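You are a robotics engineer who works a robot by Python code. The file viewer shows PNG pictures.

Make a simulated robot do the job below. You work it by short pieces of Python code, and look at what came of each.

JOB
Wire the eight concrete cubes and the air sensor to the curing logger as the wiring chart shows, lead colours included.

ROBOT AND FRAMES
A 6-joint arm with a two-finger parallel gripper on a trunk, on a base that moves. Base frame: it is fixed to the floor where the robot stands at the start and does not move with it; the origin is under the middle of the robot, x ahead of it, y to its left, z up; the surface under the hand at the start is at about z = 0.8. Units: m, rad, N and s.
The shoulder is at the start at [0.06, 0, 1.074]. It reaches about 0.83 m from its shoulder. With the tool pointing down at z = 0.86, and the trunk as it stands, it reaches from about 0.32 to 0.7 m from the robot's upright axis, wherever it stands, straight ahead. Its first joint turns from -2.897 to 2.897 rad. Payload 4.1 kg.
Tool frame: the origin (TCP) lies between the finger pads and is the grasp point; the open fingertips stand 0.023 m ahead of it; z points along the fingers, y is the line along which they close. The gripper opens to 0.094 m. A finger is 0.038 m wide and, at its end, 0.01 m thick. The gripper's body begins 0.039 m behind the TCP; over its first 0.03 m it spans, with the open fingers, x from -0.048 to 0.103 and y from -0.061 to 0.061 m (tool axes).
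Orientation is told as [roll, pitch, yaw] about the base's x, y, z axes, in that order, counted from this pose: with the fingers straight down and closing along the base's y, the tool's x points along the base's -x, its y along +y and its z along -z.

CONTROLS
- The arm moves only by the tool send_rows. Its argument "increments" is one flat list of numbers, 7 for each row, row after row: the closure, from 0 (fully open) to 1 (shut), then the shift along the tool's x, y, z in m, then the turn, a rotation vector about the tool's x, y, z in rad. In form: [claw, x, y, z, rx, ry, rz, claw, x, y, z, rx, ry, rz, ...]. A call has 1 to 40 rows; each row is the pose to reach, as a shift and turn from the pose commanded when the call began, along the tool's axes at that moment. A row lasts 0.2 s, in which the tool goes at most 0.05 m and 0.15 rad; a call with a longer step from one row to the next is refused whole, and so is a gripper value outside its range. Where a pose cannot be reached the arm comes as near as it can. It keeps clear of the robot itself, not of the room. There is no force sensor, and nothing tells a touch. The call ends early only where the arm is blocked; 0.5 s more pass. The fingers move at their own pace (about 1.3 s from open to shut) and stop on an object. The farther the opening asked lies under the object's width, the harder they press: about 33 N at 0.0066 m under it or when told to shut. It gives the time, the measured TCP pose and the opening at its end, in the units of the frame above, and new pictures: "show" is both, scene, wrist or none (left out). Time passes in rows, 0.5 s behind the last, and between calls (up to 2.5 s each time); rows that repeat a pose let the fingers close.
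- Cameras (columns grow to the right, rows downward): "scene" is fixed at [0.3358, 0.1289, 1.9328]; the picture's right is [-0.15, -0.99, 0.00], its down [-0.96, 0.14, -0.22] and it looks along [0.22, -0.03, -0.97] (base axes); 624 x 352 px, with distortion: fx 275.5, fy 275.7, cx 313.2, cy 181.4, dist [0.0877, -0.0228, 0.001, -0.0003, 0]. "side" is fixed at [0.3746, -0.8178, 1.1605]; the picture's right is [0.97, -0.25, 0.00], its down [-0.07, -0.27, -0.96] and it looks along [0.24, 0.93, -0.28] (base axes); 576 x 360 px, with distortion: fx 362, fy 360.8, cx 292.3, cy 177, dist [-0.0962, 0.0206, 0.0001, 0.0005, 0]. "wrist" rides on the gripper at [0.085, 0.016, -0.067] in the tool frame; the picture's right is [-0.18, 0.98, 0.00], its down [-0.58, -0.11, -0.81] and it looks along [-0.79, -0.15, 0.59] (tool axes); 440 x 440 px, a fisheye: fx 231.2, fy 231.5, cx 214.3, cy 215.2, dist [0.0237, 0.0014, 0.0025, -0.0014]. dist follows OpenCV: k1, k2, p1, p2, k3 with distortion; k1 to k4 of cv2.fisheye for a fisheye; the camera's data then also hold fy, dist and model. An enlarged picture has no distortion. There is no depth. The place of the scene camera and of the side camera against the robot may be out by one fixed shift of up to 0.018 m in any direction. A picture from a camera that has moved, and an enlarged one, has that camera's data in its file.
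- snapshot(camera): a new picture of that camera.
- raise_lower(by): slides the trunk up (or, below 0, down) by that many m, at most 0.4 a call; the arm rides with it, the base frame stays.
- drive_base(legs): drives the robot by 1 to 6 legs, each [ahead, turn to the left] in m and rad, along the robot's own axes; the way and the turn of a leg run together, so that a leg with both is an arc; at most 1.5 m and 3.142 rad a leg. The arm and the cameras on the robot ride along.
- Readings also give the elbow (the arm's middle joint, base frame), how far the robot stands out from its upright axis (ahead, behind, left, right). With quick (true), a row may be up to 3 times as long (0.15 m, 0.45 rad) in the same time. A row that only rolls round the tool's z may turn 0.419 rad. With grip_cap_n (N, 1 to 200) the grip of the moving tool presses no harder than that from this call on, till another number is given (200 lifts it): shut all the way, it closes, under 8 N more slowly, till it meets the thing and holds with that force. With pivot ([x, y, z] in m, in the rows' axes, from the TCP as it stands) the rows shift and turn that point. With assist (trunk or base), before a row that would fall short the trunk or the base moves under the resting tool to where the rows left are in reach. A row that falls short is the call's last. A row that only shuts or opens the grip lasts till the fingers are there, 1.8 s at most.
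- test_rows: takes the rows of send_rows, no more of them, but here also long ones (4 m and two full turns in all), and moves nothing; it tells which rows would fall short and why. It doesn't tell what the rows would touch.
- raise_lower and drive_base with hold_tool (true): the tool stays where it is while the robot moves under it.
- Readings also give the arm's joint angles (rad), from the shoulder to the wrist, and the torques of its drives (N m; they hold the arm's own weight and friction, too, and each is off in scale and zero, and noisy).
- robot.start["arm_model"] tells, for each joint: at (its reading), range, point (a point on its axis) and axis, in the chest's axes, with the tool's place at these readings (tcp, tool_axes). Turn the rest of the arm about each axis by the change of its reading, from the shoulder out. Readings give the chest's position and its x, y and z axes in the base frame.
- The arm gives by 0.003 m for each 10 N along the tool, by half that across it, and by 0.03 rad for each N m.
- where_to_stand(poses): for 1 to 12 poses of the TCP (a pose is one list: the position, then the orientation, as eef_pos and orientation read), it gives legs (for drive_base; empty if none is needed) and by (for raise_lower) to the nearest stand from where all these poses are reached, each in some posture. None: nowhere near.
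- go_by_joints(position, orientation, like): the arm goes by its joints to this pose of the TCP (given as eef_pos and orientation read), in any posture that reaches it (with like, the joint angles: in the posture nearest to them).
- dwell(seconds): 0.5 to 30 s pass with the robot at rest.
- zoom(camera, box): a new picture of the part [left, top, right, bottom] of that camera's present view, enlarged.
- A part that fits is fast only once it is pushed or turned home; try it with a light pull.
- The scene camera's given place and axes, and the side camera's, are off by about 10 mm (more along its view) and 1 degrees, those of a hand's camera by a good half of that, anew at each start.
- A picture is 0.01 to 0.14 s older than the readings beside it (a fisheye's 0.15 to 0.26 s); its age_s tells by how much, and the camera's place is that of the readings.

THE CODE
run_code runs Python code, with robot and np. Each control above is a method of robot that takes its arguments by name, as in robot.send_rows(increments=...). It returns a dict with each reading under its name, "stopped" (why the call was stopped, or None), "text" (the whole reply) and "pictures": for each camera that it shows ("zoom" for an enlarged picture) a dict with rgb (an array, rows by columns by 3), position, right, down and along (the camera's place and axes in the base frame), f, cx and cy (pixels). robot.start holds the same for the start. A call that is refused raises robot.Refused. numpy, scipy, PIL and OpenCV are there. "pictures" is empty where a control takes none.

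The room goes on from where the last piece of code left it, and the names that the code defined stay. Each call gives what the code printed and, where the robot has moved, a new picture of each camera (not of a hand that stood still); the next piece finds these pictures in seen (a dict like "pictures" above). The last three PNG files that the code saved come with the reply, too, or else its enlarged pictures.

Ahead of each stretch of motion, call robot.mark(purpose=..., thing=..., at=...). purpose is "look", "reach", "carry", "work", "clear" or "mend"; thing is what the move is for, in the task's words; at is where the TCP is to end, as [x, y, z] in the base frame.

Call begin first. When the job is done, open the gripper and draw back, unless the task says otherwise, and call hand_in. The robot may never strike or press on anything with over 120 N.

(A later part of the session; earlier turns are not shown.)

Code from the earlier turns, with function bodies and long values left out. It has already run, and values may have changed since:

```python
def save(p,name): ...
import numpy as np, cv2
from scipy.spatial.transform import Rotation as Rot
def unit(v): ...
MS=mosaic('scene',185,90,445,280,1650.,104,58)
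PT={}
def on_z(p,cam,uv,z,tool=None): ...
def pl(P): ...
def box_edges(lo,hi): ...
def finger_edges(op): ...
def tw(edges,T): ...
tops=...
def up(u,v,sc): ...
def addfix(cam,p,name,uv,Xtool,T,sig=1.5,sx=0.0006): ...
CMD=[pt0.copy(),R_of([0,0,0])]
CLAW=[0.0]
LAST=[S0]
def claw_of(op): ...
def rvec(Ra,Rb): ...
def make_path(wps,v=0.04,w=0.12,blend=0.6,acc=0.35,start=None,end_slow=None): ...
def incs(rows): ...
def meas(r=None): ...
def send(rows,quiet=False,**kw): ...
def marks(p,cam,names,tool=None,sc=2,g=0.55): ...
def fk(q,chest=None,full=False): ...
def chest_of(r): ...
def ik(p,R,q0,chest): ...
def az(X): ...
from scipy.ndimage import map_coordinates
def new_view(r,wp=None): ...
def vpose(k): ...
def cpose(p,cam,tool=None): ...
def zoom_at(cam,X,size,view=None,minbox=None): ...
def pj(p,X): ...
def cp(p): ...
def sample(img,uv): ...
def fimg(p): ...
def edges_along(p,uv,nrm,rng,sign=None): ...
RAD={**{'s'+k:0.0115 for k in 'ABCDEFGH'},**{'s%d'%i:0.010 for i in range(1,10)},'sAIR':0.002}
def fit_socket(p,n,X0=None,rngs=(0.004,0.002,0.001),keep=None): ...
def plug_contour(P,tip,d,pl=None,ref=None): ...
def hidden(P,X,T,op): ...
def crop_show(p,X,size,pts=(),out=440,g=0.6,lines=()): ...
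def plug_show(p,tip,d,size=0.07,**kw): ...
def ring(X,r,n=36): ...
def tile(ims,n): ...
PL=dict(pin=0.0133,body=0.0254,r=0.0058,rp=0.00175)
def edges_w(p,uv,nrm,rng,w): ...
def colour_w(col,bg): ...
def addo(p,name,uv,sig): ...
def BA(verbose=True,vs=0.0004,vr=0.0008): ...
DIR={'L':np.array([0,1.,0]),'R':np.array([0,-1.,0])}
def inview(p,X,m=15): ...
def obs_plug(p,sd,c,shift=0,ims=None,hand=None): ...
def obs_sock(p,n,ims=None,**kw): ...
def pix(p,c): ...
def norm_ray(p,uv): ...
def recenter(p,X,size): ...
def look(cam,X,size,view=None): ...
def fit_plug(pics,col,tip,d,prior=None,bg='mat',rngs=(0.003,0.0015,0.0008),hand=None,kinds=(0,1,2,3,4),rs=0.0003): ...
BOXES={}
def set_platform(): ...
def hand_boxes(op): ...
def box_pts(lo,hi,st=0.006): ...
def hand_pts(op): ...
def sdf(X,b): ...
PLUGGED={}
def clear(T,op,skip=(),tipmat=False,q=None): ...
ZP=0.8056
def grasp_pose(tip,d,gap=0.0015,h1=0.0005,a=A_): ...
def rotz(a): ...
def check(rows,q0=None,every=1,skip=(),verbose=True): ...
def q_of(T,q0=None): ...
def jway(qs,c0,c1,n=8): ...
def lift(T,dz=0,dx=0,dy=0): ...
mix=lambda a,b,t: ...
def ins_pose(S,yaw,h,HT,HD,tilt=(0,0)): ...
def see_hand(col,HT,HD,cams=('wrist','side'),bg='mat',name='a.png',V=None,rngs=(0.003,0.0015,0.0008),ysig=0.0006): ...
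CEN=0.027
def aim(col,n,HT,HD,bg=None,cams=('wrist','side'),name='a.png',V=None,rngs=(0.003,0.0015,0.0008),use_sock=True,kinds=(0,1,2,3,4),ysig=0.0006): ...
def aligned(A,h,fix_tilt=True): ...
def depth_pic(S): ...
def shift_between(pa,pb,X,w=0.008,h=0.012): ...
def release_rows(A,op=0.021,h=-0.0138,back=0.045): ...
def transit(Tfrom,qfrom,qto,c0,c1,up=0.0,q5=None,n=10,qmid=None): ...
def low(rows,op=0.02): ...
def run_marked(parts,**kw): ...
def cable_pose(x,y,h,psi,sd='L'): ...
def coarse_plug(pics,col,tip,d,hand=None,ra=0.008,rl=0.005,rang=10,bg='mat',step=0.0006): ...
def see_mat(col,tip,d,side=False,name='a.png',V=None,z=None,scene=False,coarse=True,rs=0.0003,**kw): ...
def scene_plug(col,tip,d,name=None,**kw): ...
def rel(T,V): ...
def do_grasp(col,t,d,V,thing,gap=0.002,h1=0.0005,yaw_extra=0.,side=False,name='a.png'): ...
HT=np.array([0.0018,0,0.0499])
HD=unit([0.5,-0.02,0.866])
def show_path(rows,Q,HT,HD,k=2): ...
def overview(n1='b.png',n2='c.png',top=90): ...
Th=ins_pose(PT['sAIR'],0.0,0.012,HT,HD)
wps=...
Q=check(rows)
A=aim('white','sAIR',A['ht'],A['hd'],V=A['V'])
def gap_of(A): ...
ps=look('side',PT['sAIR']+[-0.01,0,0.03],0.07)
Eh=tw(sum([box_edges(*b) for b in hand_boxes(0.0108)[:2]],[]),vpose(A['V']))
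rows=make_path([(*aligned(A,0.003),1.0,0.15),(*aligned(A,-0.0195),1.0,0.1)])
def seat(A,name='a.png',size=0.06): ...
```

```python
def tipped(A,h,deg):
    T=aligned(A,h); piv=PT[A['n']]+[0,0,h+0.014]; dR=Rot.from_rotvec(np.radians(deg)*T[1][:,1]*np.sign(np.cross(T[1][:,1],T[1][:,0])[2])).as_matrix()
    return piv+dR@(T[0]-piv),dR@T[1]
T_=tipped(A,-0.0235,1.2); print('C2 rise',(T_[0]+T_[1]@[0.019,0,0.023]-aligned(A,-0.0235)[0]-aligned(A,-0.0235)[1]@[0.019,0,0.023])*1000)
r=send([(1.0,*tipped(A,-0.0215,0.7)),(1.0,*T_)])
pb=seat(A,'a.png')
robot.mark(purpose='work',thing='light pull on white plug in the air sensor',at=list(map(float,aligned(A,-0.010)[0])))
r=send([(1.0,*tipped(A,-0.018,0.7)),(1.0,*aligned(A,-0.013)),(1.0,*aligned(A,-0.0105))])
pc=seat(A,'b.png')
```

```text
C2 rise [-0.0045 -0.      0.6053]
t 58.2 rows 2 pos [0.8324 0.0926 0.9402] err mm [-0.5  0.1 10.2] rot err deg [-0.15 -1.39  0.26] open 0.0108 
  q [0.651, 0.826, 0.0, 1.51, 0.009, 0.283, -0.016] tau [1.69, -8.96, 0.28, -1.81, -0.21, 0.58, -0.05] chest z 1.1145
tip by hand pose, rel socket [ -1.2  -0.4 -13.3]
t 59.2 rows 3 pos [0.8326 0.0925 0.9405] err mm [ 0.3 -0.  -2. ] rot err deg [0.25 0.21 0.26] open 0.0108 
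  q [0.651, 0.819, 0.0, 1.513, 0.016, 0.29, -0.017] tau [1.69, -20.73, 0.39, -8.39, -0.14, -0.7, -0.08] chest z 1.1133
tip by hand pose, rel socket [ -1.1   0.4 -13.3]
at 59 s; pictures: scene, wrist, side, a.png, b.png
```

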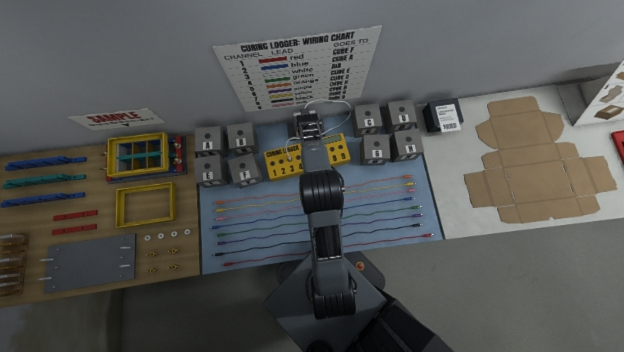

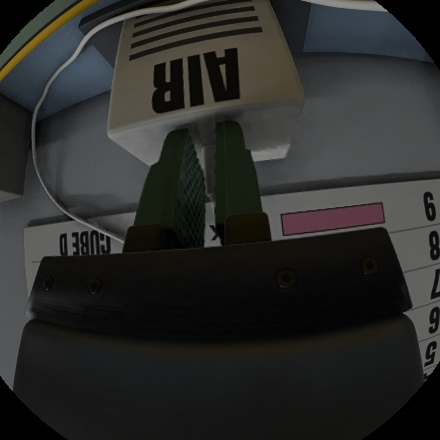

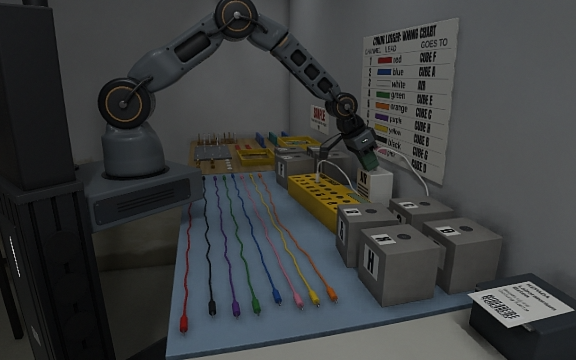

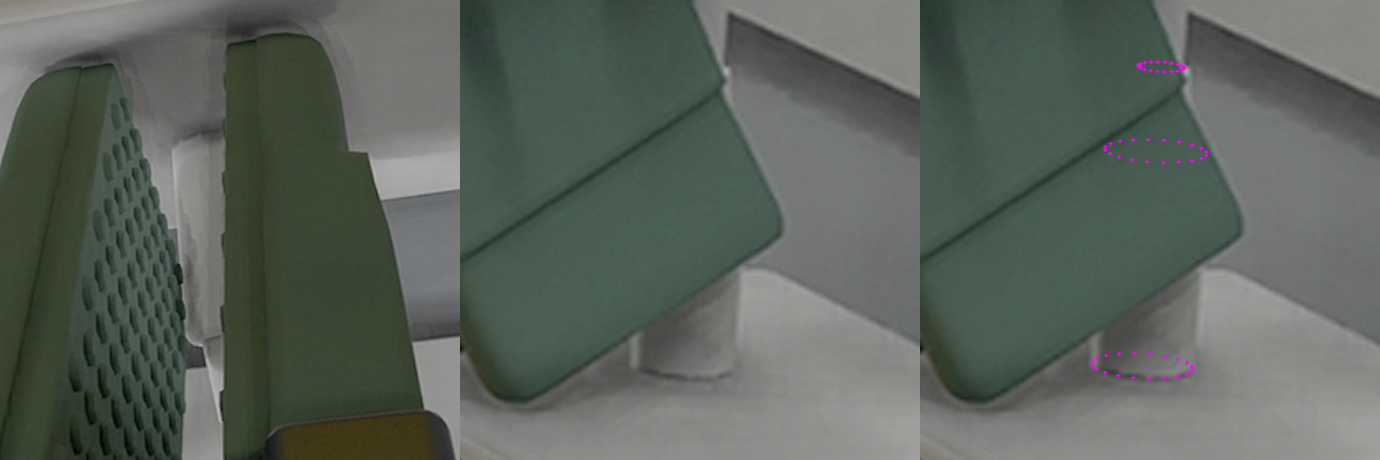

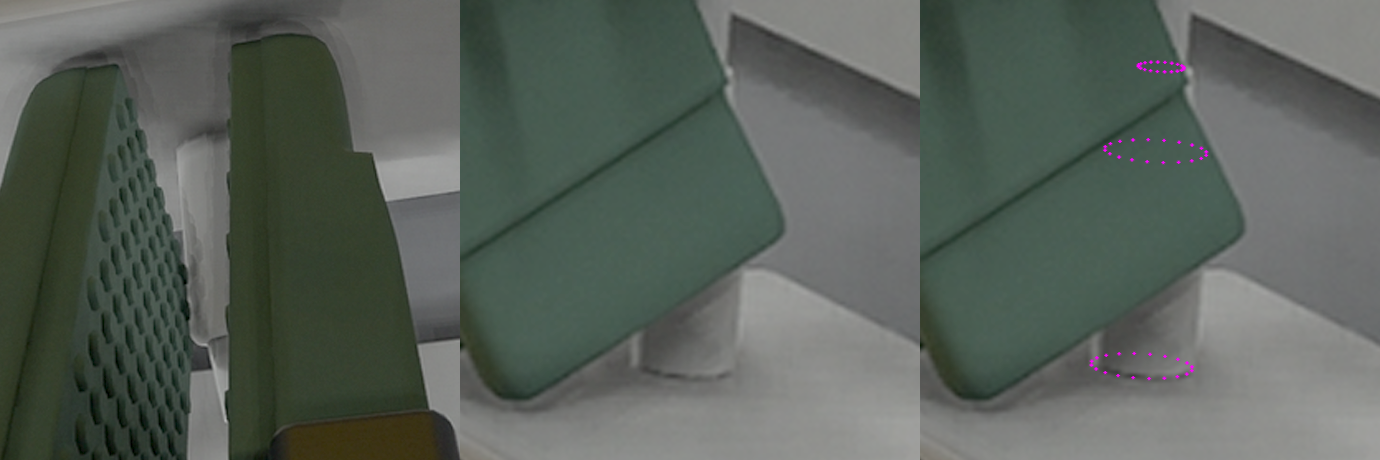

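```python
PLUGGED['sAIR']='white'
def cable_clear(rows,op=0.021):
    """lowest hand point while over the logger / cubes"""
    H,ix=hand_pts(op); out=[]
    for c,p,R in rows:
        X=p+H@R.T; m=X[:,0]>0.68
        out.append(X[m,2].min() if m.any() else np.nan)
    return np.round(out,3)
def plan_next(A,tip,d,sd,op=0.022,dq1=-0.3,q5=None,hover=0.020,pre_dx=-0.02,pre_dz=0.10,back=0.05,relop=0.021,qseed=None):
    rr,Tr,c=release_rows(A,op=relop,back=back); qr=q_of(Tr); Tg=grasp_pose(tip,d,gap=0.003); sg=1 if sd=='L' else -1
    pre=lift(Tg,pre_dz,pre_dx); azm=np.arctan2(pre[0][1]-0.094,pre[0][0]-0.223)
    qp=q_of(pre,qseed or [0.6466-azm+sg*0.35,0.75,0,2.1,sg*2.0,0.9,sg*0.2])
    qm=(qr+qp)/2; qm[1]+=dq1
    if q5 is not None: qm[5]=q5
    cl=claw_of(op)
    rows=make_path([(*Tr,c,0.5)]+jway([qr,qm,qp],c,cl,12)+[(*lift(Tg,hover),cl,0.6)],start=(rr[-1][1],rr[-1][2],c),v=0.045,w=0.135)
    Q=check(rows[2:],q0=LAST[0]['joint angles'],skip=[A['n']]); print('low over back',cable_clear(rows)); print('final clear',clear(Tg,op))
    return rr,rows,Tr,Tg,Q
tO,dO=scene_plug('orange',PT['pLorange']+CEN*DIR['L'],DIR['L'])
dg=rotz(-np.radians(8))@dO; c1=tO-0.036*dO
rr,rows,Tr,Tg,Q=plan_next(A,c1+0.036*dg,dg,'L',dq1=-0.4)
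for (c_,p,R),q in list(zip(rows[2:],Q[1:]))[::2]: print(p,R[:,2].round(2),q.round(2))
```

```text
orange scene: tip [0.5866 0.5183 0.8056] dir [-0.0039  1.     -0.0001] [('scene', 42, 38, 0.07, 5.49)]
rows 23 step 0.035 0.135 max dq [0.04 0.1  0.07 0.13 0.03 0.03] limit margin [2.21 1.06 0.55 0.73 1.13 2.65] min|q5| 0.29 clear (4.9, 'F', 'body', 22) q end [0.06 1.   0.   1.86 2.14 0.88 0.27]
low over back [0.912 0.924 0.943 0.96  0.97  0.979 0.985 0.989 0.993 0.995 0.993 0.989 0.985 0.996 0.993 1.026   nan   nan   nan   nan   nan   nan   nan   nan   nan]
final clear [(4.9, 'F', 'body'), (10.4, 'mat', 'sidebox'), (13.7, 'F', 'wrist')]
[0.8182 0.0942 0.973 ] [ 0.5   0.   -0.87] [ 0.65  0.72  0.    1.59  0.01  0.31 -0.01]
[0.7993 0.1366 1.0025] [ 0.48  0.1  -0.87] [0.59 0.62 0.   1.65 0.19 0.37 0.02]
[0.7748 0.1982 1.0184] [ 0.43  0.24 -0.87] [0.52 0.56 0.   1.7  0.45 0.44 0.07]
[0.746  0.2571 1.0254] [ 0.36  0.39 -0.85] [0.44 0.53 0.   1.75 0.7  0.5  0.12]
[0.7146 0.3113 1.0257] [ 0.29  0.53 -0.8 ] [0.37 0.51 0.   1.8  0.95 0.55 0.17]
[0.6823 0.3597 1.0199] [ 0.21  0.64 -0.74] [0.3  0.52 0.   1.85 1.19 0.61 0.21]
[0.6503 0.4012 1.0078] [ 0.15  0.74 -0.66] [0.23 0.55 0.   1.89 1.43 0.67 0.25]
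[0.6193 0.4348 0.988 ] [ 0.11  0.8  -0.59] [0.16 0.6  0.   1.94 1.67 0.72 0.29]
[0.5892 0.4593 0.9586] [ 0.1   0.84 -0.53] [0.09 0.68 0.   1.99 1.91 0.78 0.33]
[0.5699 0.4713 0.9171] [ 0.12  0.86 -0.5 ] [0.04 0.78 0.   2.   2.1  0.83 0.34]
[0.5807 0.472  0.8668] [ 0.12  0.86 -0.5 ] [0.06 0.95 0.   1.9  2.13 0.87 0.29]
[0.5853 0.472  0.8485] [ 0.12  0.86 -0.5 ] [0.06 1.   0.   1.86 2.14 0.88 0.27]
at 59 s; pictures: 253_zoom.png
```

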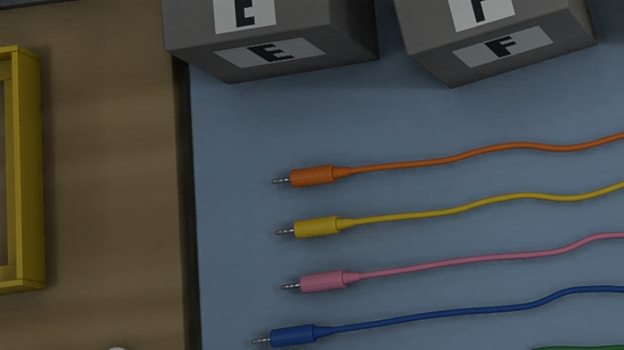

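```python
def update_boxes():
    C={k:on_z(MS,'scene',v,0.8996)[:,:2] for k,v in tops.items()}
    C['logger']=on_z(MS,'scene',[(463,369),(934,255),(979,408),(501,530)],0.8596)[:,:2]; C['air']=on_z(MS,'scene',[(640,137),(768,122),(781,212),(650,228)],0.9098)[:,:2]
    for k,v in C.items():
        c=v.mean(0); ex=unit((v[0]+v[1]-v[2]-v[3])/2); ey=np.array([-ex[1],ex[0]]); top={'logger':0.8596,'air':0.9098}.get(k,0.8996)
        BOXES[k]=(np.r_[c,(top+0.8)/2],np.array([[ex[0],ey[0],0],[ex[1],ey[1],0],[0,0,1]]),np.array([np.abs((v-c)@ex).mean(),np.abs((v-c)@ey).mean(),(top-0.8)/2]))
update_boxes()
rr,rows,Tr,Tg,Q=plan_next(A,c1+0.036*dg,dg,'L',dq1=-0.4)
r=run_marked([(rr,('clear','white plug in the air sensor',Tr[0])),(rows,('reach','orange lead, left plug',Tg[0]))])
t,d,V=see_mat('orange',tO,dO)
print('scene est',tO)
ps=look('side',PT['sAIR']+[0,0,0.02],0.08); p3=look('side',PT['s3']+[0,0,0.02],0.08)
def seat_img(n,size=0.055,out=400,cam='side',p=None):
    S=PT[n]; p=p or look(cam,S+[0,0,0.018],0.07)
    return crop_show(p,S+[0,0,0.018],size,[(ring(S+[0,0,z],rr_,12),(255,0,255)) for z,rr_ in ((-0.0003,0.0058),(0.0255,0.0058),(0.0355,0.0026))],out=out)
save(np.hstack([seat_img('s3'),seat_img('sAIR')]),'b.png')
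```

```text
rows 23 step 0.035 0.135 max dq [0.04 0.1  0.07 0.13 0.03 0.03] limit margin [2.21 1.06 0.55 0.73 1.13 2.65] min|q5| 0.29 clear (4.9, 'F', 'body', 22) q end [0.06 1.   0.   1.86 2.14 0.88 0.27]
low over back [0.912 0.924 0.943 0.96  0.97  0.979 0.985 0.989 0.993 0.995 0.993 0.989 0.985 0.996 0.993 1.026   nan   nan   nan   nan   nan   nan   nan   nan   nan]
final clear [(4.9, 'F', 'body'), (10.4, 'mat', 'sidebox'), (14.5, 'F', 'wrist')]
t 60.2 rows 3 pos [0.8324 0.0923 0.9403] err mm [ 0.1 -0.2  1.1] rot err deg [0.25 0.21 0.14] open 0.0205 
  q [0.651, 0.822, 0.0, 1.511, 0.016, 0.288, -0.017] tau [0.04, -18.73, 0.46, -7.15, -0.13, -0.56, -0.06] chest z 1.1138
t 65.7 rows 25 pos [0.5855 0.4726 0.849 ] err mm [0.2 0.6 0.5] rot err deg [-0.01  0.03  0.08] open 0.0222 
  q [0.063, 1.0, 0.0, 1.862, 2.135, 0.878, 0.272] tau [-0.12, -17.59, 0.41, -4.07, 0.27, 1.03, -0.14] chest z 1.1138
tip [0.5859 0.5162 0.8056] dir [-0.0004  1.      0.0005] [('wrist', 50, 44, 0.05, 5.95)] 
 in tool: tip [-15.3  -5.4  59.7] dir [ 0.4955 -0.1369  0.8578] pose-cmd [-0.1 -0.2  0.2]
scene est [0.5866 0.5183 0.8056]
at 66 s; pictures: scene, wrist, side, a.png, b.png
```

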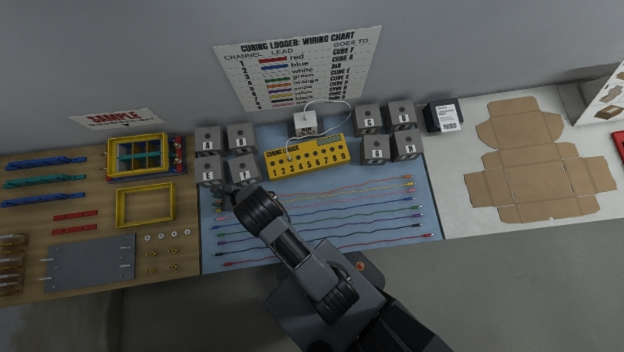

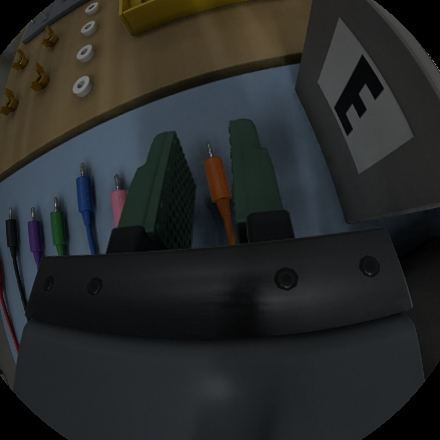

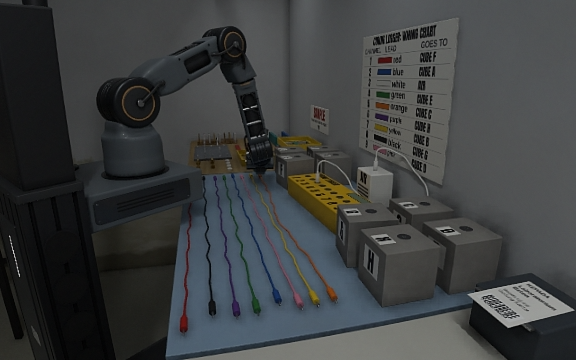

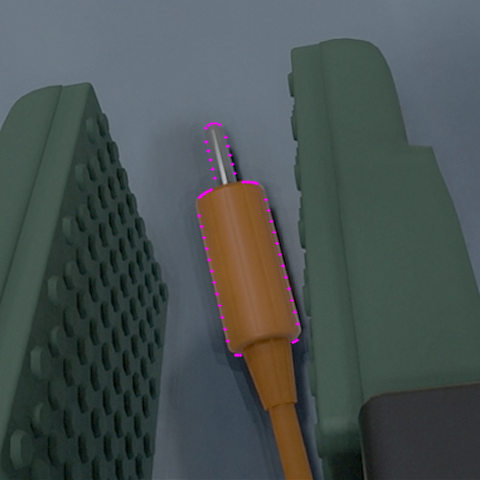

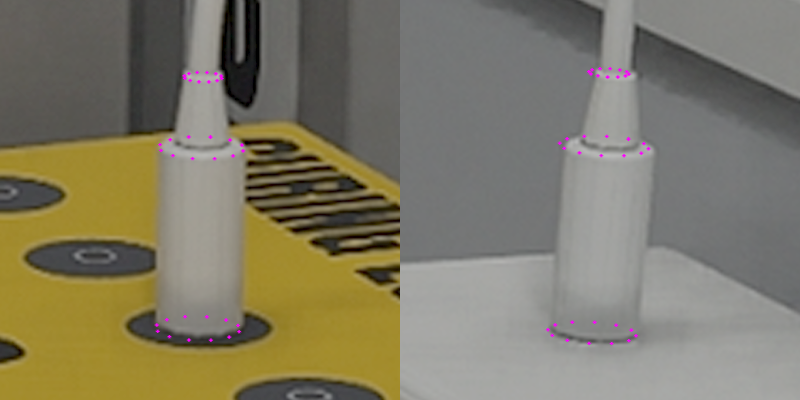

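```python
def obs_plug(p,sd,c,shift=0,ims=None,hand=None):
    n='p'+sd+c; z=PT[n][2]
    t,d=coarse_plug([p],c,PT[n]+CEN*DIR[sd]+shift,DIR[sd],hand,ra=0.004,rl=0.004,rang=0)
    t,d,i=fit_plug([p],c,t,d,prior=lambda t,d:[(t[2]-z)/0.0005,d[2]/0.01,d[0]/0.03],hand=hand,rngs=(0.0015,0.001,0.0008))
    sc=p['f']/np.linalg.norm(t-cp(p)[0]); print(n,((t-CEN*d-PT[n])*1000).round(1),i)
    if i[0][2]>=30: addo(p,n,pj(p,t-CEN*d)[0],np.hypot(0.35,0.00015*sc))
    if ims is not None: ims.append(plug_show(p,t,d,out=300))
ims=[]
for c in ('blue','green','purple'): obs_plug(look('wrist',PT['pL'+c],0.08,V),'L',c,ims=ims,hand=(vpose(V),0.022))
save(tile(ims,3),'b.png')
BA(); update_boxes()
t,d,V=see_mat('orange',t,d,V=V,coarse=False)
print(PT['s3'],PT['sAIR'],PT['sC'],PT['sA'])
```

```text
pLblue [-0.9 -1.8 -0.2] [('wrist', 57, 53, 0.05, 5.76)]
pLgreen [-1.  -1.8 -0.2] [('wrist', 57, 53, 0.06, 5.8)]
pLpurple [-1.  -1.8 -0.1] [('wrist', 54, 52, 0.05, 5.83)]
cost 47.4 rms 0.66 n 123
scene [17.2 -7.9  5.6] [ 0.31 -0.57 -0.52]
side [16.5  9.6  8.2] [ 0.45 -0.36 -0.14]
wrist [-15.4   0.2   3. ] [ 0.19 -0.51  0.  ]
 view 1 [-0.5 -0.3 -0.   0.2 -0.6 -0.7]
 view 2 [ 0.2  0.5 -0.4 -1.1  0.   0.8]
 view 3 [-0.1  0.   1.   0.1  0.8  0.4]
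 view 7 [-0.1 -0.1 -0.1 -0.   0.  -0. ]
 view 15 [-0.4 -0.9 -0.2  0.1  0.1 -0.2]
 view 21 [ 0.1  0.5  0.   0.1 -0.  -0.2]
tip [0.5859 0.5166 0.8056] dir [-0.0014  1.      0.0006] [('wrist', 51, 49, 0.04, 5.96)] 
 in tool: tip [-15.3  -5.5  59.7] dir [ 0.4953 -0.138   0.8577] pose-cmd [0.  0.2 0.3]
[0.712  0.1775 0.8597] [0.8556 0.0934 0.9102] [ 0.8492 -0.1633  0.8998] [0.84   0.4875 0.8998]
at 66 s; pictures: b.png, a.png
```

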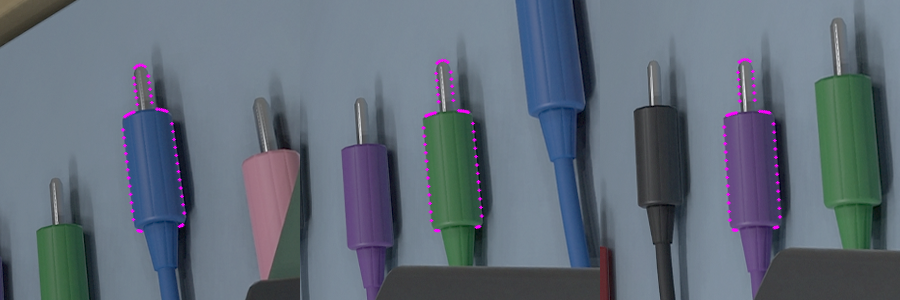

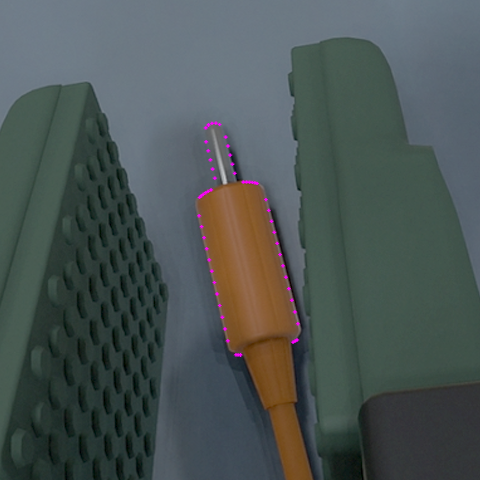

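```python
def held_on_mat(col,tip,d,name='a.png',side=False):
    r=LAST[0]; V=new_view(r); T=vpose(V); hand=(T,r['opening']); pics=[look('wrist',tip-0.022*d,0.075,V)]
    if side: pics.append(look('side',tip-0.03*d,0.09))
    tip,d=coarse_plug(pics[:1],col,tip,d,hand,ra=0.003,rl=0.0015,rang=2.5)
    def prior(t,dd):
        a=(t-T[0])@T[1]; b=dd@T[1]; return [(t[2]-ZP)/0.0003,dd[2]/0.01,(a[1]-0.035*b[1])/0.0003,b[1]/0.05]
    t,dd,i=fit_plug(pics,col,tip,d,prior=prior,hand=hand,rngs=(0.0015,0.001,0.0008))
    ht,hd=(t-T[0])@T[1],dd@T[1]; print(i,'in tool: tip',(ht*1000).round(1),'dir',hd,'gap',round(gap_of(dict(ht=ht,hd=hd))*1000,1),'pose-cmd',((T[0]-CMD[0])*1000).round(1))
    save(np.hstack([plug_show(q,t,dd,0.07,out=480) for q in pics]),name); return ht,hd
def do_grasp(col,t,d,V,thing,gap=0.0028,h1=0.0005,yaw_extra=0.,side=False,name='a.png'):
    d=unit([d[0],d[1],0]); L_=PL['pin']+gap+0.019; c1=t-L_*d; dg=rotz(yaw_extra)@d
    Tg=grasp_pose(c1+L_*dg,dg,gap=gap,h1=h1); print('clear',clear(Tg,0.094*(1-CLAW[0])))
    Tg=rel(Tg,V)
    rows=make_path([(*lift(Tg,0.010),None,0.35),(*Tg,None,0.15)],blend=0.5); rows+=[(1.0,*Tg)]
    robot.mark(purpose='reach',thing=thing,at=list(map(float,Tg[0])))
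    r=send(rows,grip_cap_n=30)
    return held_on_mat(col,c1+L_*dg,dg,name,side)
HT,HD=do_grasp('orange',t,d,V,'orange lead, left plug',yaw_extra=-np.radians(7.5))
```

```text
clear [(4.4, 'F', 'body'), (10.4, 'mat', 'sidebox'), (13.8, 'F', 'wrist')]
t 67.5 rows 6 pos [0.5844 0.4708 0.8292] err mm [-0.2  0.5  0.9] rot err deg [-0.12  0.02  0.13] open 0.01 
  q [0.068, 1.059, 0.0, 1.829, 2.136, 0.895, 0.246] tau [0.01, -17.54, 0.4, -3.94, 0.14, 0.94, -0.08] chest z 1.1138
[('wrist', 18, 11, 0.18, 5.55)] in tool: tip [ 3.3  0.3 53.1] dir [0.501  0.0042 0.8655] gap 4.1 pose-cmd [-0.1 -0.4  1. ]
at 68 s; pictures: scene, wrist, side, a.png
```

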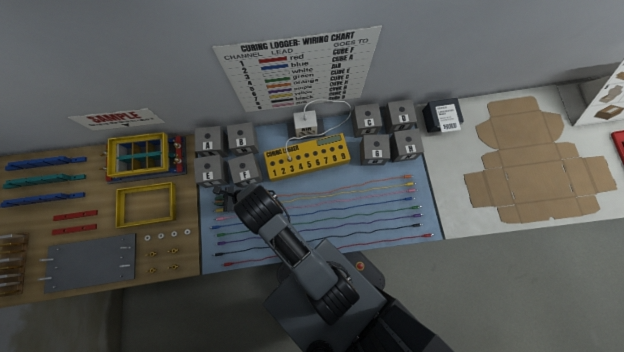

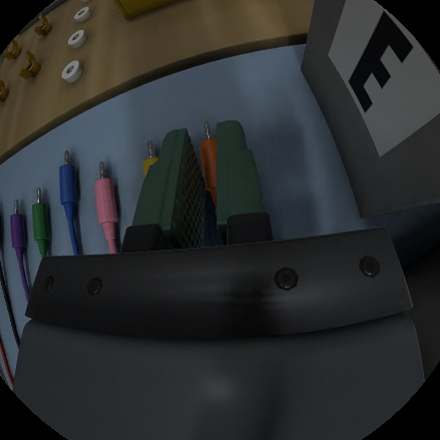

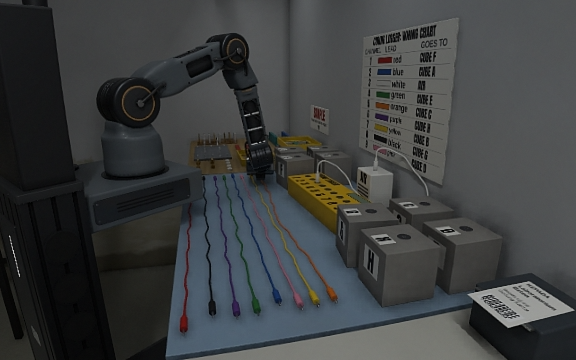

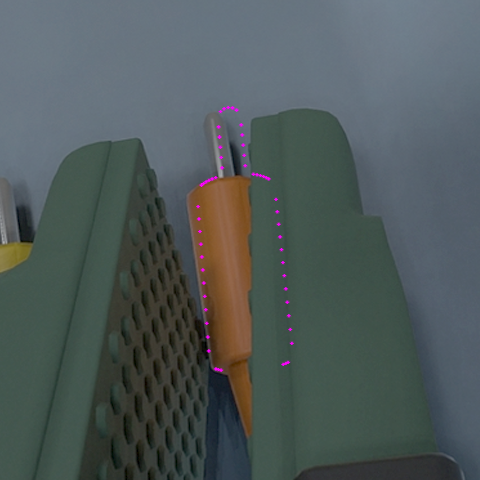

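```python
def coarse_hand(pics,col,T,op,HT,HD,bg='mat',ra=0.003,rang=9):
    """search skew and axial slip of the held plug about its grip point"""
    g=HT-0.035*HD; g[1]=0; d0=unit([HD[0],0,HD[2]]); best=(-1e9,); pre=[]
    for p in pics:
        sc=p['f']/np.linalg.norm(T[0]+T[1]@HT-cp(p)[0]); S=cv2.GaussianBlur((p['rgb'].astype(np.float32)@colour_w(col,bg).astype(np.float32)),(0,0),max(0.8,0.0004*sc))
        pre.append((cv2.Sobel(S,cv2.CV_32F,1,0)*sc/8000,cv2.Sobel(S,cv2.CV_32F,0,1)*sc/8000))
    for ang in np.radians(np.arange(-rang,rang+.1,1.)):
        hd=d0*np.cos(ang)+np.array([0,np.sin(ang),0])
        for a in np.arange(-ra,ra+1e-6,0.0005):
            ht=g+(0.035+a)*hd; t0=T[0]+T[1]@ht; dd=T[1]@hd; tot=0
            for p,(gx,gy) in zip(pics,pre):
                P=cp(p)[0]; X,Tn,K,_=plug_contour(P,t0,dd); m=(K<3)&~hidden(P,X,T,op); X,Tn=X[m],Tn[m]
                if not len(X): continue
                U=pj(p,X); Tt=pj(p,X+1e-4*Tn)-U; N=np.c_[Tt[:,1],-Tt[:,0]]; N/=np.linalg.norm(N,axis=1)[:,None]; N*=np.sign(((U-pj(p,t0-CEN*dd))*N).sum(1))[:,None]
                gg=-(map_coordinates(gx,[U[:,1],U[:,0]],order=1)*N[:,0]+map_coordinates(gy,[U[:,1],U[:,0]],order=1)*N[:,1]); tot+=(np.sign(gg)*np.sqrt(np.abs(gg))).sum()
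            if tot>best[0]: best=(tot,ht,hd)
    return best[1],best[2]
def held_on_mat(col,tip,d,name='a.png',side=False):
    r=LAST[0]; V=new_view(r); T=vpose(V); hand=(T,r['opening']); pics=[look('wrist',tip-0.022*d,0.075,V)]
    if side: pics.append(look('side',tip-0.03*d,0.09))
    tip=np.array([tip[0],tip[1],ZP]); ht,hd=coarse_hand(pics[:1],col,T,r['opening'],(tip-T[0])@T[1],d@T[1])
    def prior(t,dd):
        a=(t-T[0])@T[1]; b=dd@T[1]; return [(t[2]-ZP)/0.0003,dd[2]/0.01,(a[1]-0.035*b[1])/0.0004]
    t,dd,i=fit_plug(pics,col,T[0]+T[1]@ht,T[1]@hd,prior=prior,hand=hand,rngs=(0.0015,0.001,0.0008))
    ht,hd=(t-T[0])@T[1],dd@T[1]; print(i,'in tool: tip',(ht*1000).round(1),'dir',hd,'gap',round(gap_of(dict(ht=ht,hd=hd))*1000,1),'pose-cmd',((T[0]-CMD[0])*1000).round(1))
    save(np.hstack([plug_show(q,t,dd,0.07,out=480) for q in pics]),name); return ht,hd
HT,HD=held_on_mat('orange',CMD[0]+CMD[1]@HT,CMD[1]@HD)
HD0=unit([0.5,0.5*HD[1],0.866])
for yaw in (-0.6,-0.38,-0.1,0.2):
    T_=ins_pose(PT['sC'],yaw,-0.014,HT,HD0); print(yaw,q_of(T_,[1,1,0,1.2,0,0.4,0]).round(2),clear(T_,0.011,skip=['C']),'cam',(T_[0]+T_[1]@[0.095,0.016,-0.08]).round(3))
T1_=lift(CMD,0.05,-0.012); qa=q_of(T1_); qb=q_of(lift(CMD,0.22,-0.02,-0.10),qa)
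Tm=ins_pose([0.70,-0.10,0.80],-0.55,0.27,HT,HD0); qm=q_of(Tm,[1.0,0.3,0,1.8,-0.2,0.7,0.2])
rows=make_path([(*T1_,1.0,0.7)]+jway([qa,qb,qm],1,1,10),v=0.042,w=0.13)
Q=check(rows,skip=['mat']); show_path(rows,Q,HT,HD)
```

```text
[('wrist', 21, 19, 0.06, 5.86)] in tool: tip [ 3.1 -2.2 52.7] dir [ 0.4989 -0.061   0.8645] gap 2.9 pose-cmd [-0.1 -0.4  1. ]
-0.6 [ 1.    0.97  0.    1.26 -0.24  0.41  0.45] [(32.8, 'wall', 'tip+'), (53.1, 'G', 'fin-'), (76.3, 'D', 'tip-')] cam [ 0.738 -0.068  0.955]
-0.38 [ 1.05  0.96  0.    1.27  0.09  0.39 -0.09] [(35.6, 'wall', 'tip+'), (40.6, 'G', 'camera'), (75.7, 'D', 'tip-')] cam [ 0.72  -0.094  0.955]
-0.1 [ 1.1   0.98  0.    1.23  0.44  0.49 -0.69] [(37.4, 'G', 'camera'), (39.8, 'wall', 'tip+'), (70.8, 'D', 'body')] cam [ 0.706 -0.133  0.955]
0.2 [ 1.15  1.04  0.    1.11  0.58  0.68 -1.09] [(37.4, 'G', 'camera'), (38.6, 'wall', 'tip-'), (59.4, 'D', 'body')] cam [ 0.703 -0.177  0.955]
rows 21 step 0.041 0.13 max dq [0.08 0.11 0.06 0.18 0.03 0.06] limit margin [1.87 1.   0.48 0.72 1.11 2.51] min|q5| 0.51 clear (5.2, 'F', 'body', 0) q end [ 1.    0.2   0.    1.91 -0.15  0.51  0.32]
[0.588 0.517 0.808] [ 0.07  1.   -0.  ] [0.07 1.05 0.   1.84 2.14 0.89 0.25]
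[0.58  0.514 0.855] [0.07 1.   0.  ] [0.06 0.9  0.   1.94 2.11 0.87 0.29]
[0.59  0.476 0.922] [ 0.02  1.   -0.01] [0.16 0.69 0.   2.04 1.9  0.85 0.4 ]
[0.606 0.409 0.962] [-0.07  0.99 -0.14] [0.31 0.52 0.   2.09 1.56 0.81 0.47]
[0.626 0.334 0.977] [-0.13  0.94 -0.32] [0.44 0.4  0.   2.09 1.23 0.76 0.49]
[0.647 0.256 0.984] [-0.14  0.84 -0.52] [0.56 0.33 0.   2.07 0.94 0.72 0.48]
[0.667 0.176 0.994] [-0.13  0.7  -0.7 ] [0.67 0.28 0.   2.04 0.67 0.68 0.46]
[0.683 0.093 1.008] [-0.1   0.52 -0.85] [0.77 0.25 0.   2.01 0.41 0.63 0.43]
[0.694 0.01  1.03 ] [-0.06  0.3  -0.95] [0.87 0.22 0.   1.97 0.17 0.59 0.39]
[ 0.698 -0.071  1.059] [-0.03  0.06 -1.  ] [ 0.96  0.2   0.    1.93 -0.07  0.54  0.34]
[ 0.7  -0.1   1.07] [-0.02 -0.03 -1.  ] [ 1.    0.2   0.    1.91 -0.15  0.51  0.32]
at 68 s; pictures: a.png
```

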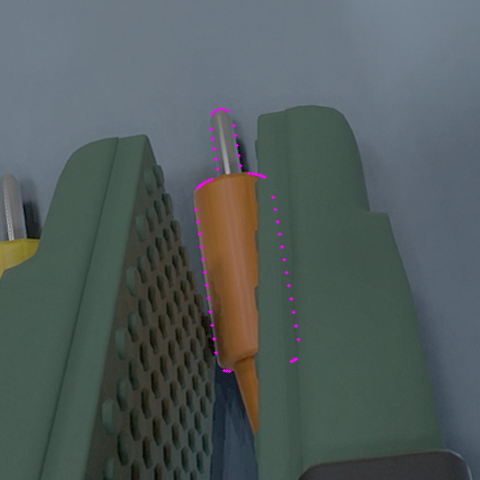

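```python
def carry_rows(HT,HD,vias,Tend,first=(0.05,-0.012),qseed=None,v=0.042,w=0.13,blend=0.7):
    """lift, joint-space turn to the first upright via, then upright vias to Tend. vias[0] is a plain offset of the lifted pose"""
    T1_=lift(CMD,*first); qa=q_of(T1_); qb=q_of(lift(CMD,*vias[0]),qa); W=vias[1:]
    Tm=W[0]; azm=np.arctan2(Tm[0][1]-0.094,Tm[0][0]-0.223); qm=q_of(Tm,qseed or [0.6466-azm,0.3,0,1.8,0.3*np.sign(qa[4]),0.7,0.])
    wps=[(*T1_,1.0,0.7)]+jway([qa,qb,qm],1,1,10)+[(*T,1.0) for T in W[1:]]
    if Tend is not None: wps+=[(*lift(Tend,0.03),1.0),(*Tend,1.0,0.4)]
    rows=make_path(wps,v=v,w=w,blend=blend); Q=check(rows,skip=['mat']); return rows,Q
up_=lambda x,y,z,yaw: ins_pose([x,y,z],yaw,0,HT,HD0)
Th=ins_pose(PT['sC'],-0.25,0.012,HT,HD0)
rows,Q=carry_rows(HT,HD0,[(0.24,-0.03,-0.08),up_(0.65,-0.03,1.10,-0.55),up_(0.76,-0.15,1.04,-0.35)],Th); show_path(rows,Q,HT,HD)
robot.mark(purpose='carry',thing='orange lead plug to cube C',at=list(map(float,Th[0])))
r=send(rows)
def aim2(col,n,HT,HD,bg=None,name='a.png',**kw):
    r=LAST[0]; V=new_view(r); T=vpose(V); bg_=bg or ('air' if n=='sAIR' else 'logger' if n[1].isdigit() else 'cube')
    p=look('wrist',T[0]+T[1]@(HT-0.02*HD),0.075,V); ht,hd=coarse_hand([p],col,T,r['opening'],HT,HD,bg_,ra=0.002)
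    A=aim(col,n,ht,hd,V=V,bg=bg_,name=name,rngs=(0.0018,0.001,0.0008),**kw); print('gap',round(gap_of(A)*1000,1)); return A
A=aim2('orange','sC',HT,HD)
overview()
```

```text
rows 31 step 0.041 0.13 max dq [0.06 0.12 0.12 0.18 0.05 0.18] limit margin [1.77 1.   0.42 0.72 1.11 2.39] min|q5| 0.46 clear (5.0, 'F', 'body', 0) q end [ 1.07  0.92  0.    1.26  0.25  0.46 -0.37]
[0.588 0.517 0.807] [ 0.07  1.   -0.  ] [0.07 1.06 0.   1.83 2.14 0.9  0.25]
[0.58  0.516 0.847] [0.07 1.   0.  ] [0.06 0.93 0.   1.93 2.12 0.88 0.28]
[0.581 0.493 0.918] [ 0.03  1.   -0.01] [0.12 0.71 0.   2.03 1.95 0.85 0.4 ]
[0.585 0.439 0.974] [-0.07  0.99 -0.1 ] [0.23 0.49 0.   2.11 1.61 0.81 0.52]
[0.593 0.371 0.999] [-0.15  0.95 -0.28] [0.35 0.33 0.   2.14 1.26 0.77 0.58]
[0.605 0.302 1.009] [-0.18  0.86 -0.48] [0.45 0.22 0.   2.15 0.96 0.74 0.61]
[0.618 0.231 1.019] [-0.17  0.73 -0.66] [0.54 0.14 0.   2.15 0.67 0.71 0.61]
[0.631 0.158 1.033] [-0.14  0.56 -0.82] [0.63 0.08 0.   2.14 0.4  0.68 0.6 ]
[0.642 0.084 1.053] [-0.09  0.35 -0.93] [0.72 0.02 0.   2.13 0.14 0.65 0.58]
[0.648 0.012 1.081] [-0.05  0.12 -0.99] [ 0.8  -0.02  0.    2.11 -0.11  0.62  0.56]
[ 0.672 -0.053  1.087] [-0.02 -0.02 -1.  ] [ 0.92  0.05  0.    2.04 -0.17  0.54  0.38]
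[ 0.723 -0.11   1.06 ] [-0.01 -0.03 -1.  ] [1.03 0.28 0.   1.83 0.02 0.5  0.02]
[ 0.777 -0.151  1.021] [-0.01 -0.03 -1.  ] [ 1.09  0.52  0.    1.59  0.17  0.51 -0.23]
[ 0.83  -0.16   0.962] [-0.01 -0.03 -1.  ] [ 1.08  0.77  0.    1.36  0.22  0.5  -0.32]
[ 0.849 -0.163  0.921] [-0.01 -0.03 -1.  ] [ 1.07  0.9   0.    1.26  0.25  0.48 -0.36]
[ 0.849 -0.163  0.912] [-0.01 -0.03 -1.  ] [ 1.07  0.92  0.    1.26  0.25  0.46 -0.37]
t 73.9 rows 31 pos [ 0.828  -0.1563  0.9607] err mm [1.5 0.5 1.7] rot err deg [ 0.07  0.12 -0.  ] open 0.0099 
  q [1.072, 0.916, 0.0, 1.258, 0.253, 0.468, -0.363] tau [0.15, -20.33, 0.27, -8.07, 0.1, -0.47, -0.13] chest z 1.1138
socket n 72 r 12.06 rms 0.06 view shift [-0.4 -0.  -0.6]
tip-socket mm [-0.5   0.57 12.78] dir [-0.0132 -0.0156 -0.9998] [('wrist', 20, 20, 0.09, 5.89), ('side', 33, 23, 0.1, 5.79)] 
 in tool: tip [ 3.9 -1.8 51.6] dir [ 0.5045 -0.0513  0.8619] pose-cmd [ 0.7 -0.2  0.3]
gap 2.3
at 74 s; pictures: scene, wrist, side, a.png, b.png, c.png
```

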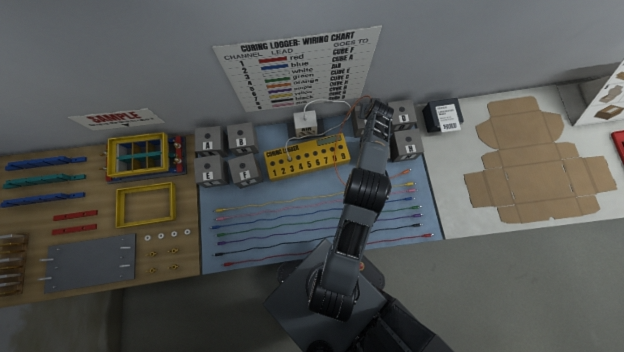

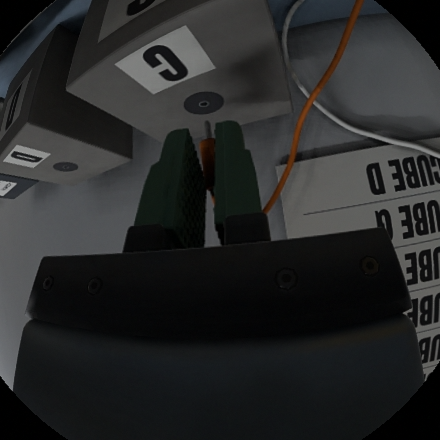

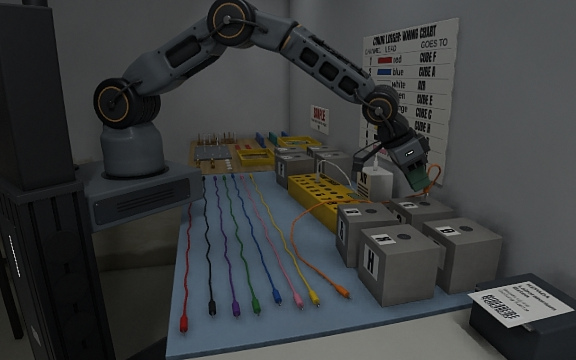

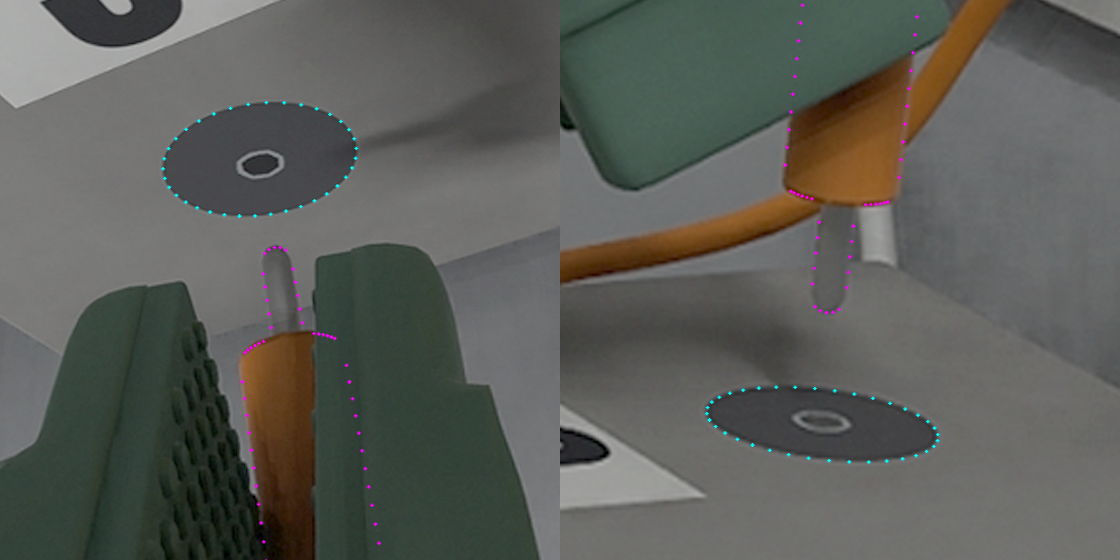

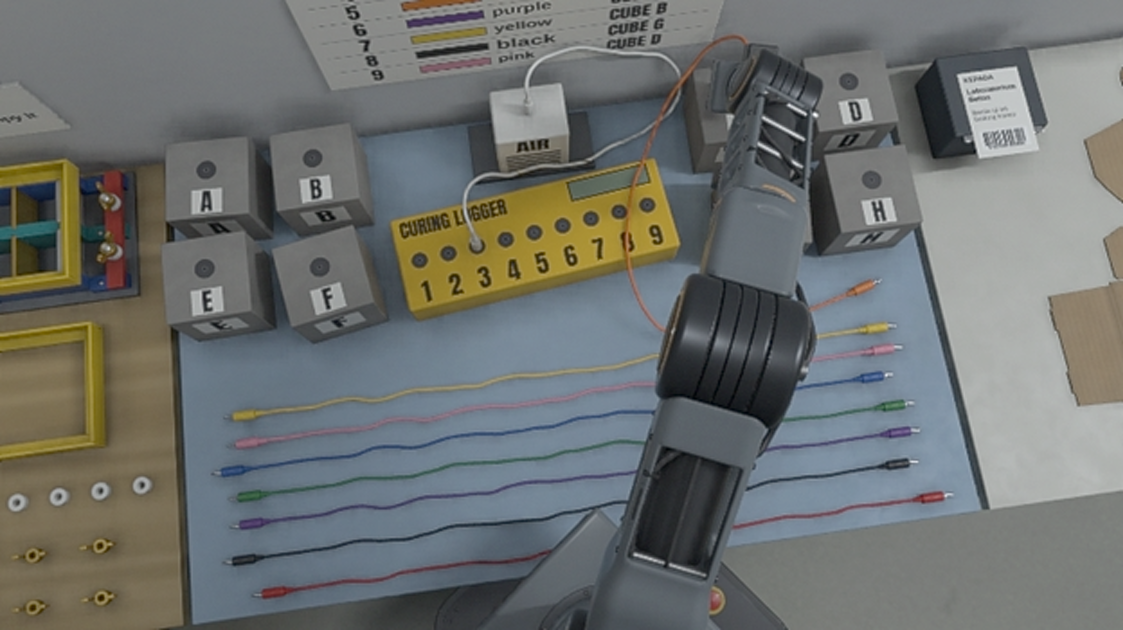

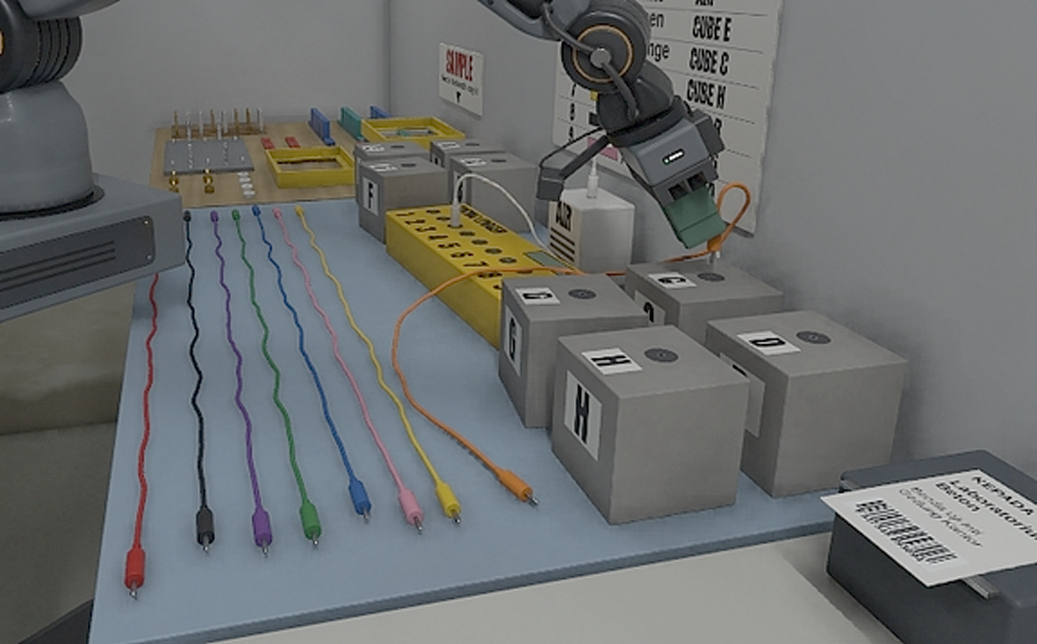

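```python
def press(A,thing,deep=-0.0235,name='a.png'):
    robot.mark(purpose='work',thing='press '+thing+' home',at=list(map(float,aligned(A,-0.014)[0])))
    rows=make_path([(*aligned(A,0.004),1.0,0.15),(*aligned(A,-0.007),1.0,0.11)],blend=0.5); r=send(rows)
    ez=(meas()[0]-CMD[0])[2]-(vpose(A['V'])[0]-A['cmd'][0])[2]; print('lag at entry',round(ez*1000,1))
    if ez>0.0045: seat(A,name); print('NOT ENTERED'); return False
    rows=make_path([(*aligned(A,deep),1.0,0.12)],blend=0.4); r=send(rows); A['pa']=seat(A,name); A['zp']=meas()[0][2]; return True
def pull(A,thing,name='b.png',h=-0.0105):
    robot.mark(purpose='work',thing='light pull on '+thing,at=list(map(float,aligned(A,h)[0])))
    r=send([(1.0,*aligned(A,-0.018)),(1.0,*aligned(A,-0.013)),(1.0,*aligned(A,h))]); A['pc']=seat(A,name); print('rose in pull',round((meas()[0][2]-A['zp'])*1000,1))
if press(A,'orange plug in cube C'): pull(A,'orange plug in cube C')
```

```text
t 76.0 rows 6 pos [ 0.8258 -0.1588  0.9397] err mm [-0.6 -0.7  0.7] rot err deg [-0.2  -0.19  0.06] open 0.0099 
  q [1.079, 0.948, 0.0, 1.269, 0.333, 0.421, -0.438] tau [-0.91, -17.95, 0.54, -6.8, 0.06, 0.0, -0.04] chest z 1.1137
lag at entry 0.4
t 77.2 rows 5 pos [ 0.827  -0.1579  0.9324] err mm [0.6 0.2 9.9] rot err deg [-0.48 -1.01 -0.03] open 0.0099 
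  q [1.08, 0.967, 0.0, 1.267, 0.363, 0.391, -0.471] tau [0.46, -10.14, 0.44, -2.74, -0.15, 0.56, -0.1] chest z 1.1134
tip by hand pose, rel socket [  1.2  -1.  -13.6]
t 78.1 rows 3 pos [ 0.8275 -0.1578  0.933 ] err mm [ 1.1  0.3 -2.5] rot err deg [0.12 0.19 0.  ] open 0.0099 
  q [1.08, 0.965, 0.0, 1.257, 0.335, 0.424, -0.442] tau [-0.18, -25.05, 0.32, -10.34, 0.21, -0.86, -0.07] chest z 1.113
tip by hand pose, rel socket [  0.1  -0.  -13.2]
rose in pull 0.6
at 78 s; pictures: scene, wrist, side, a.png, b.png
```

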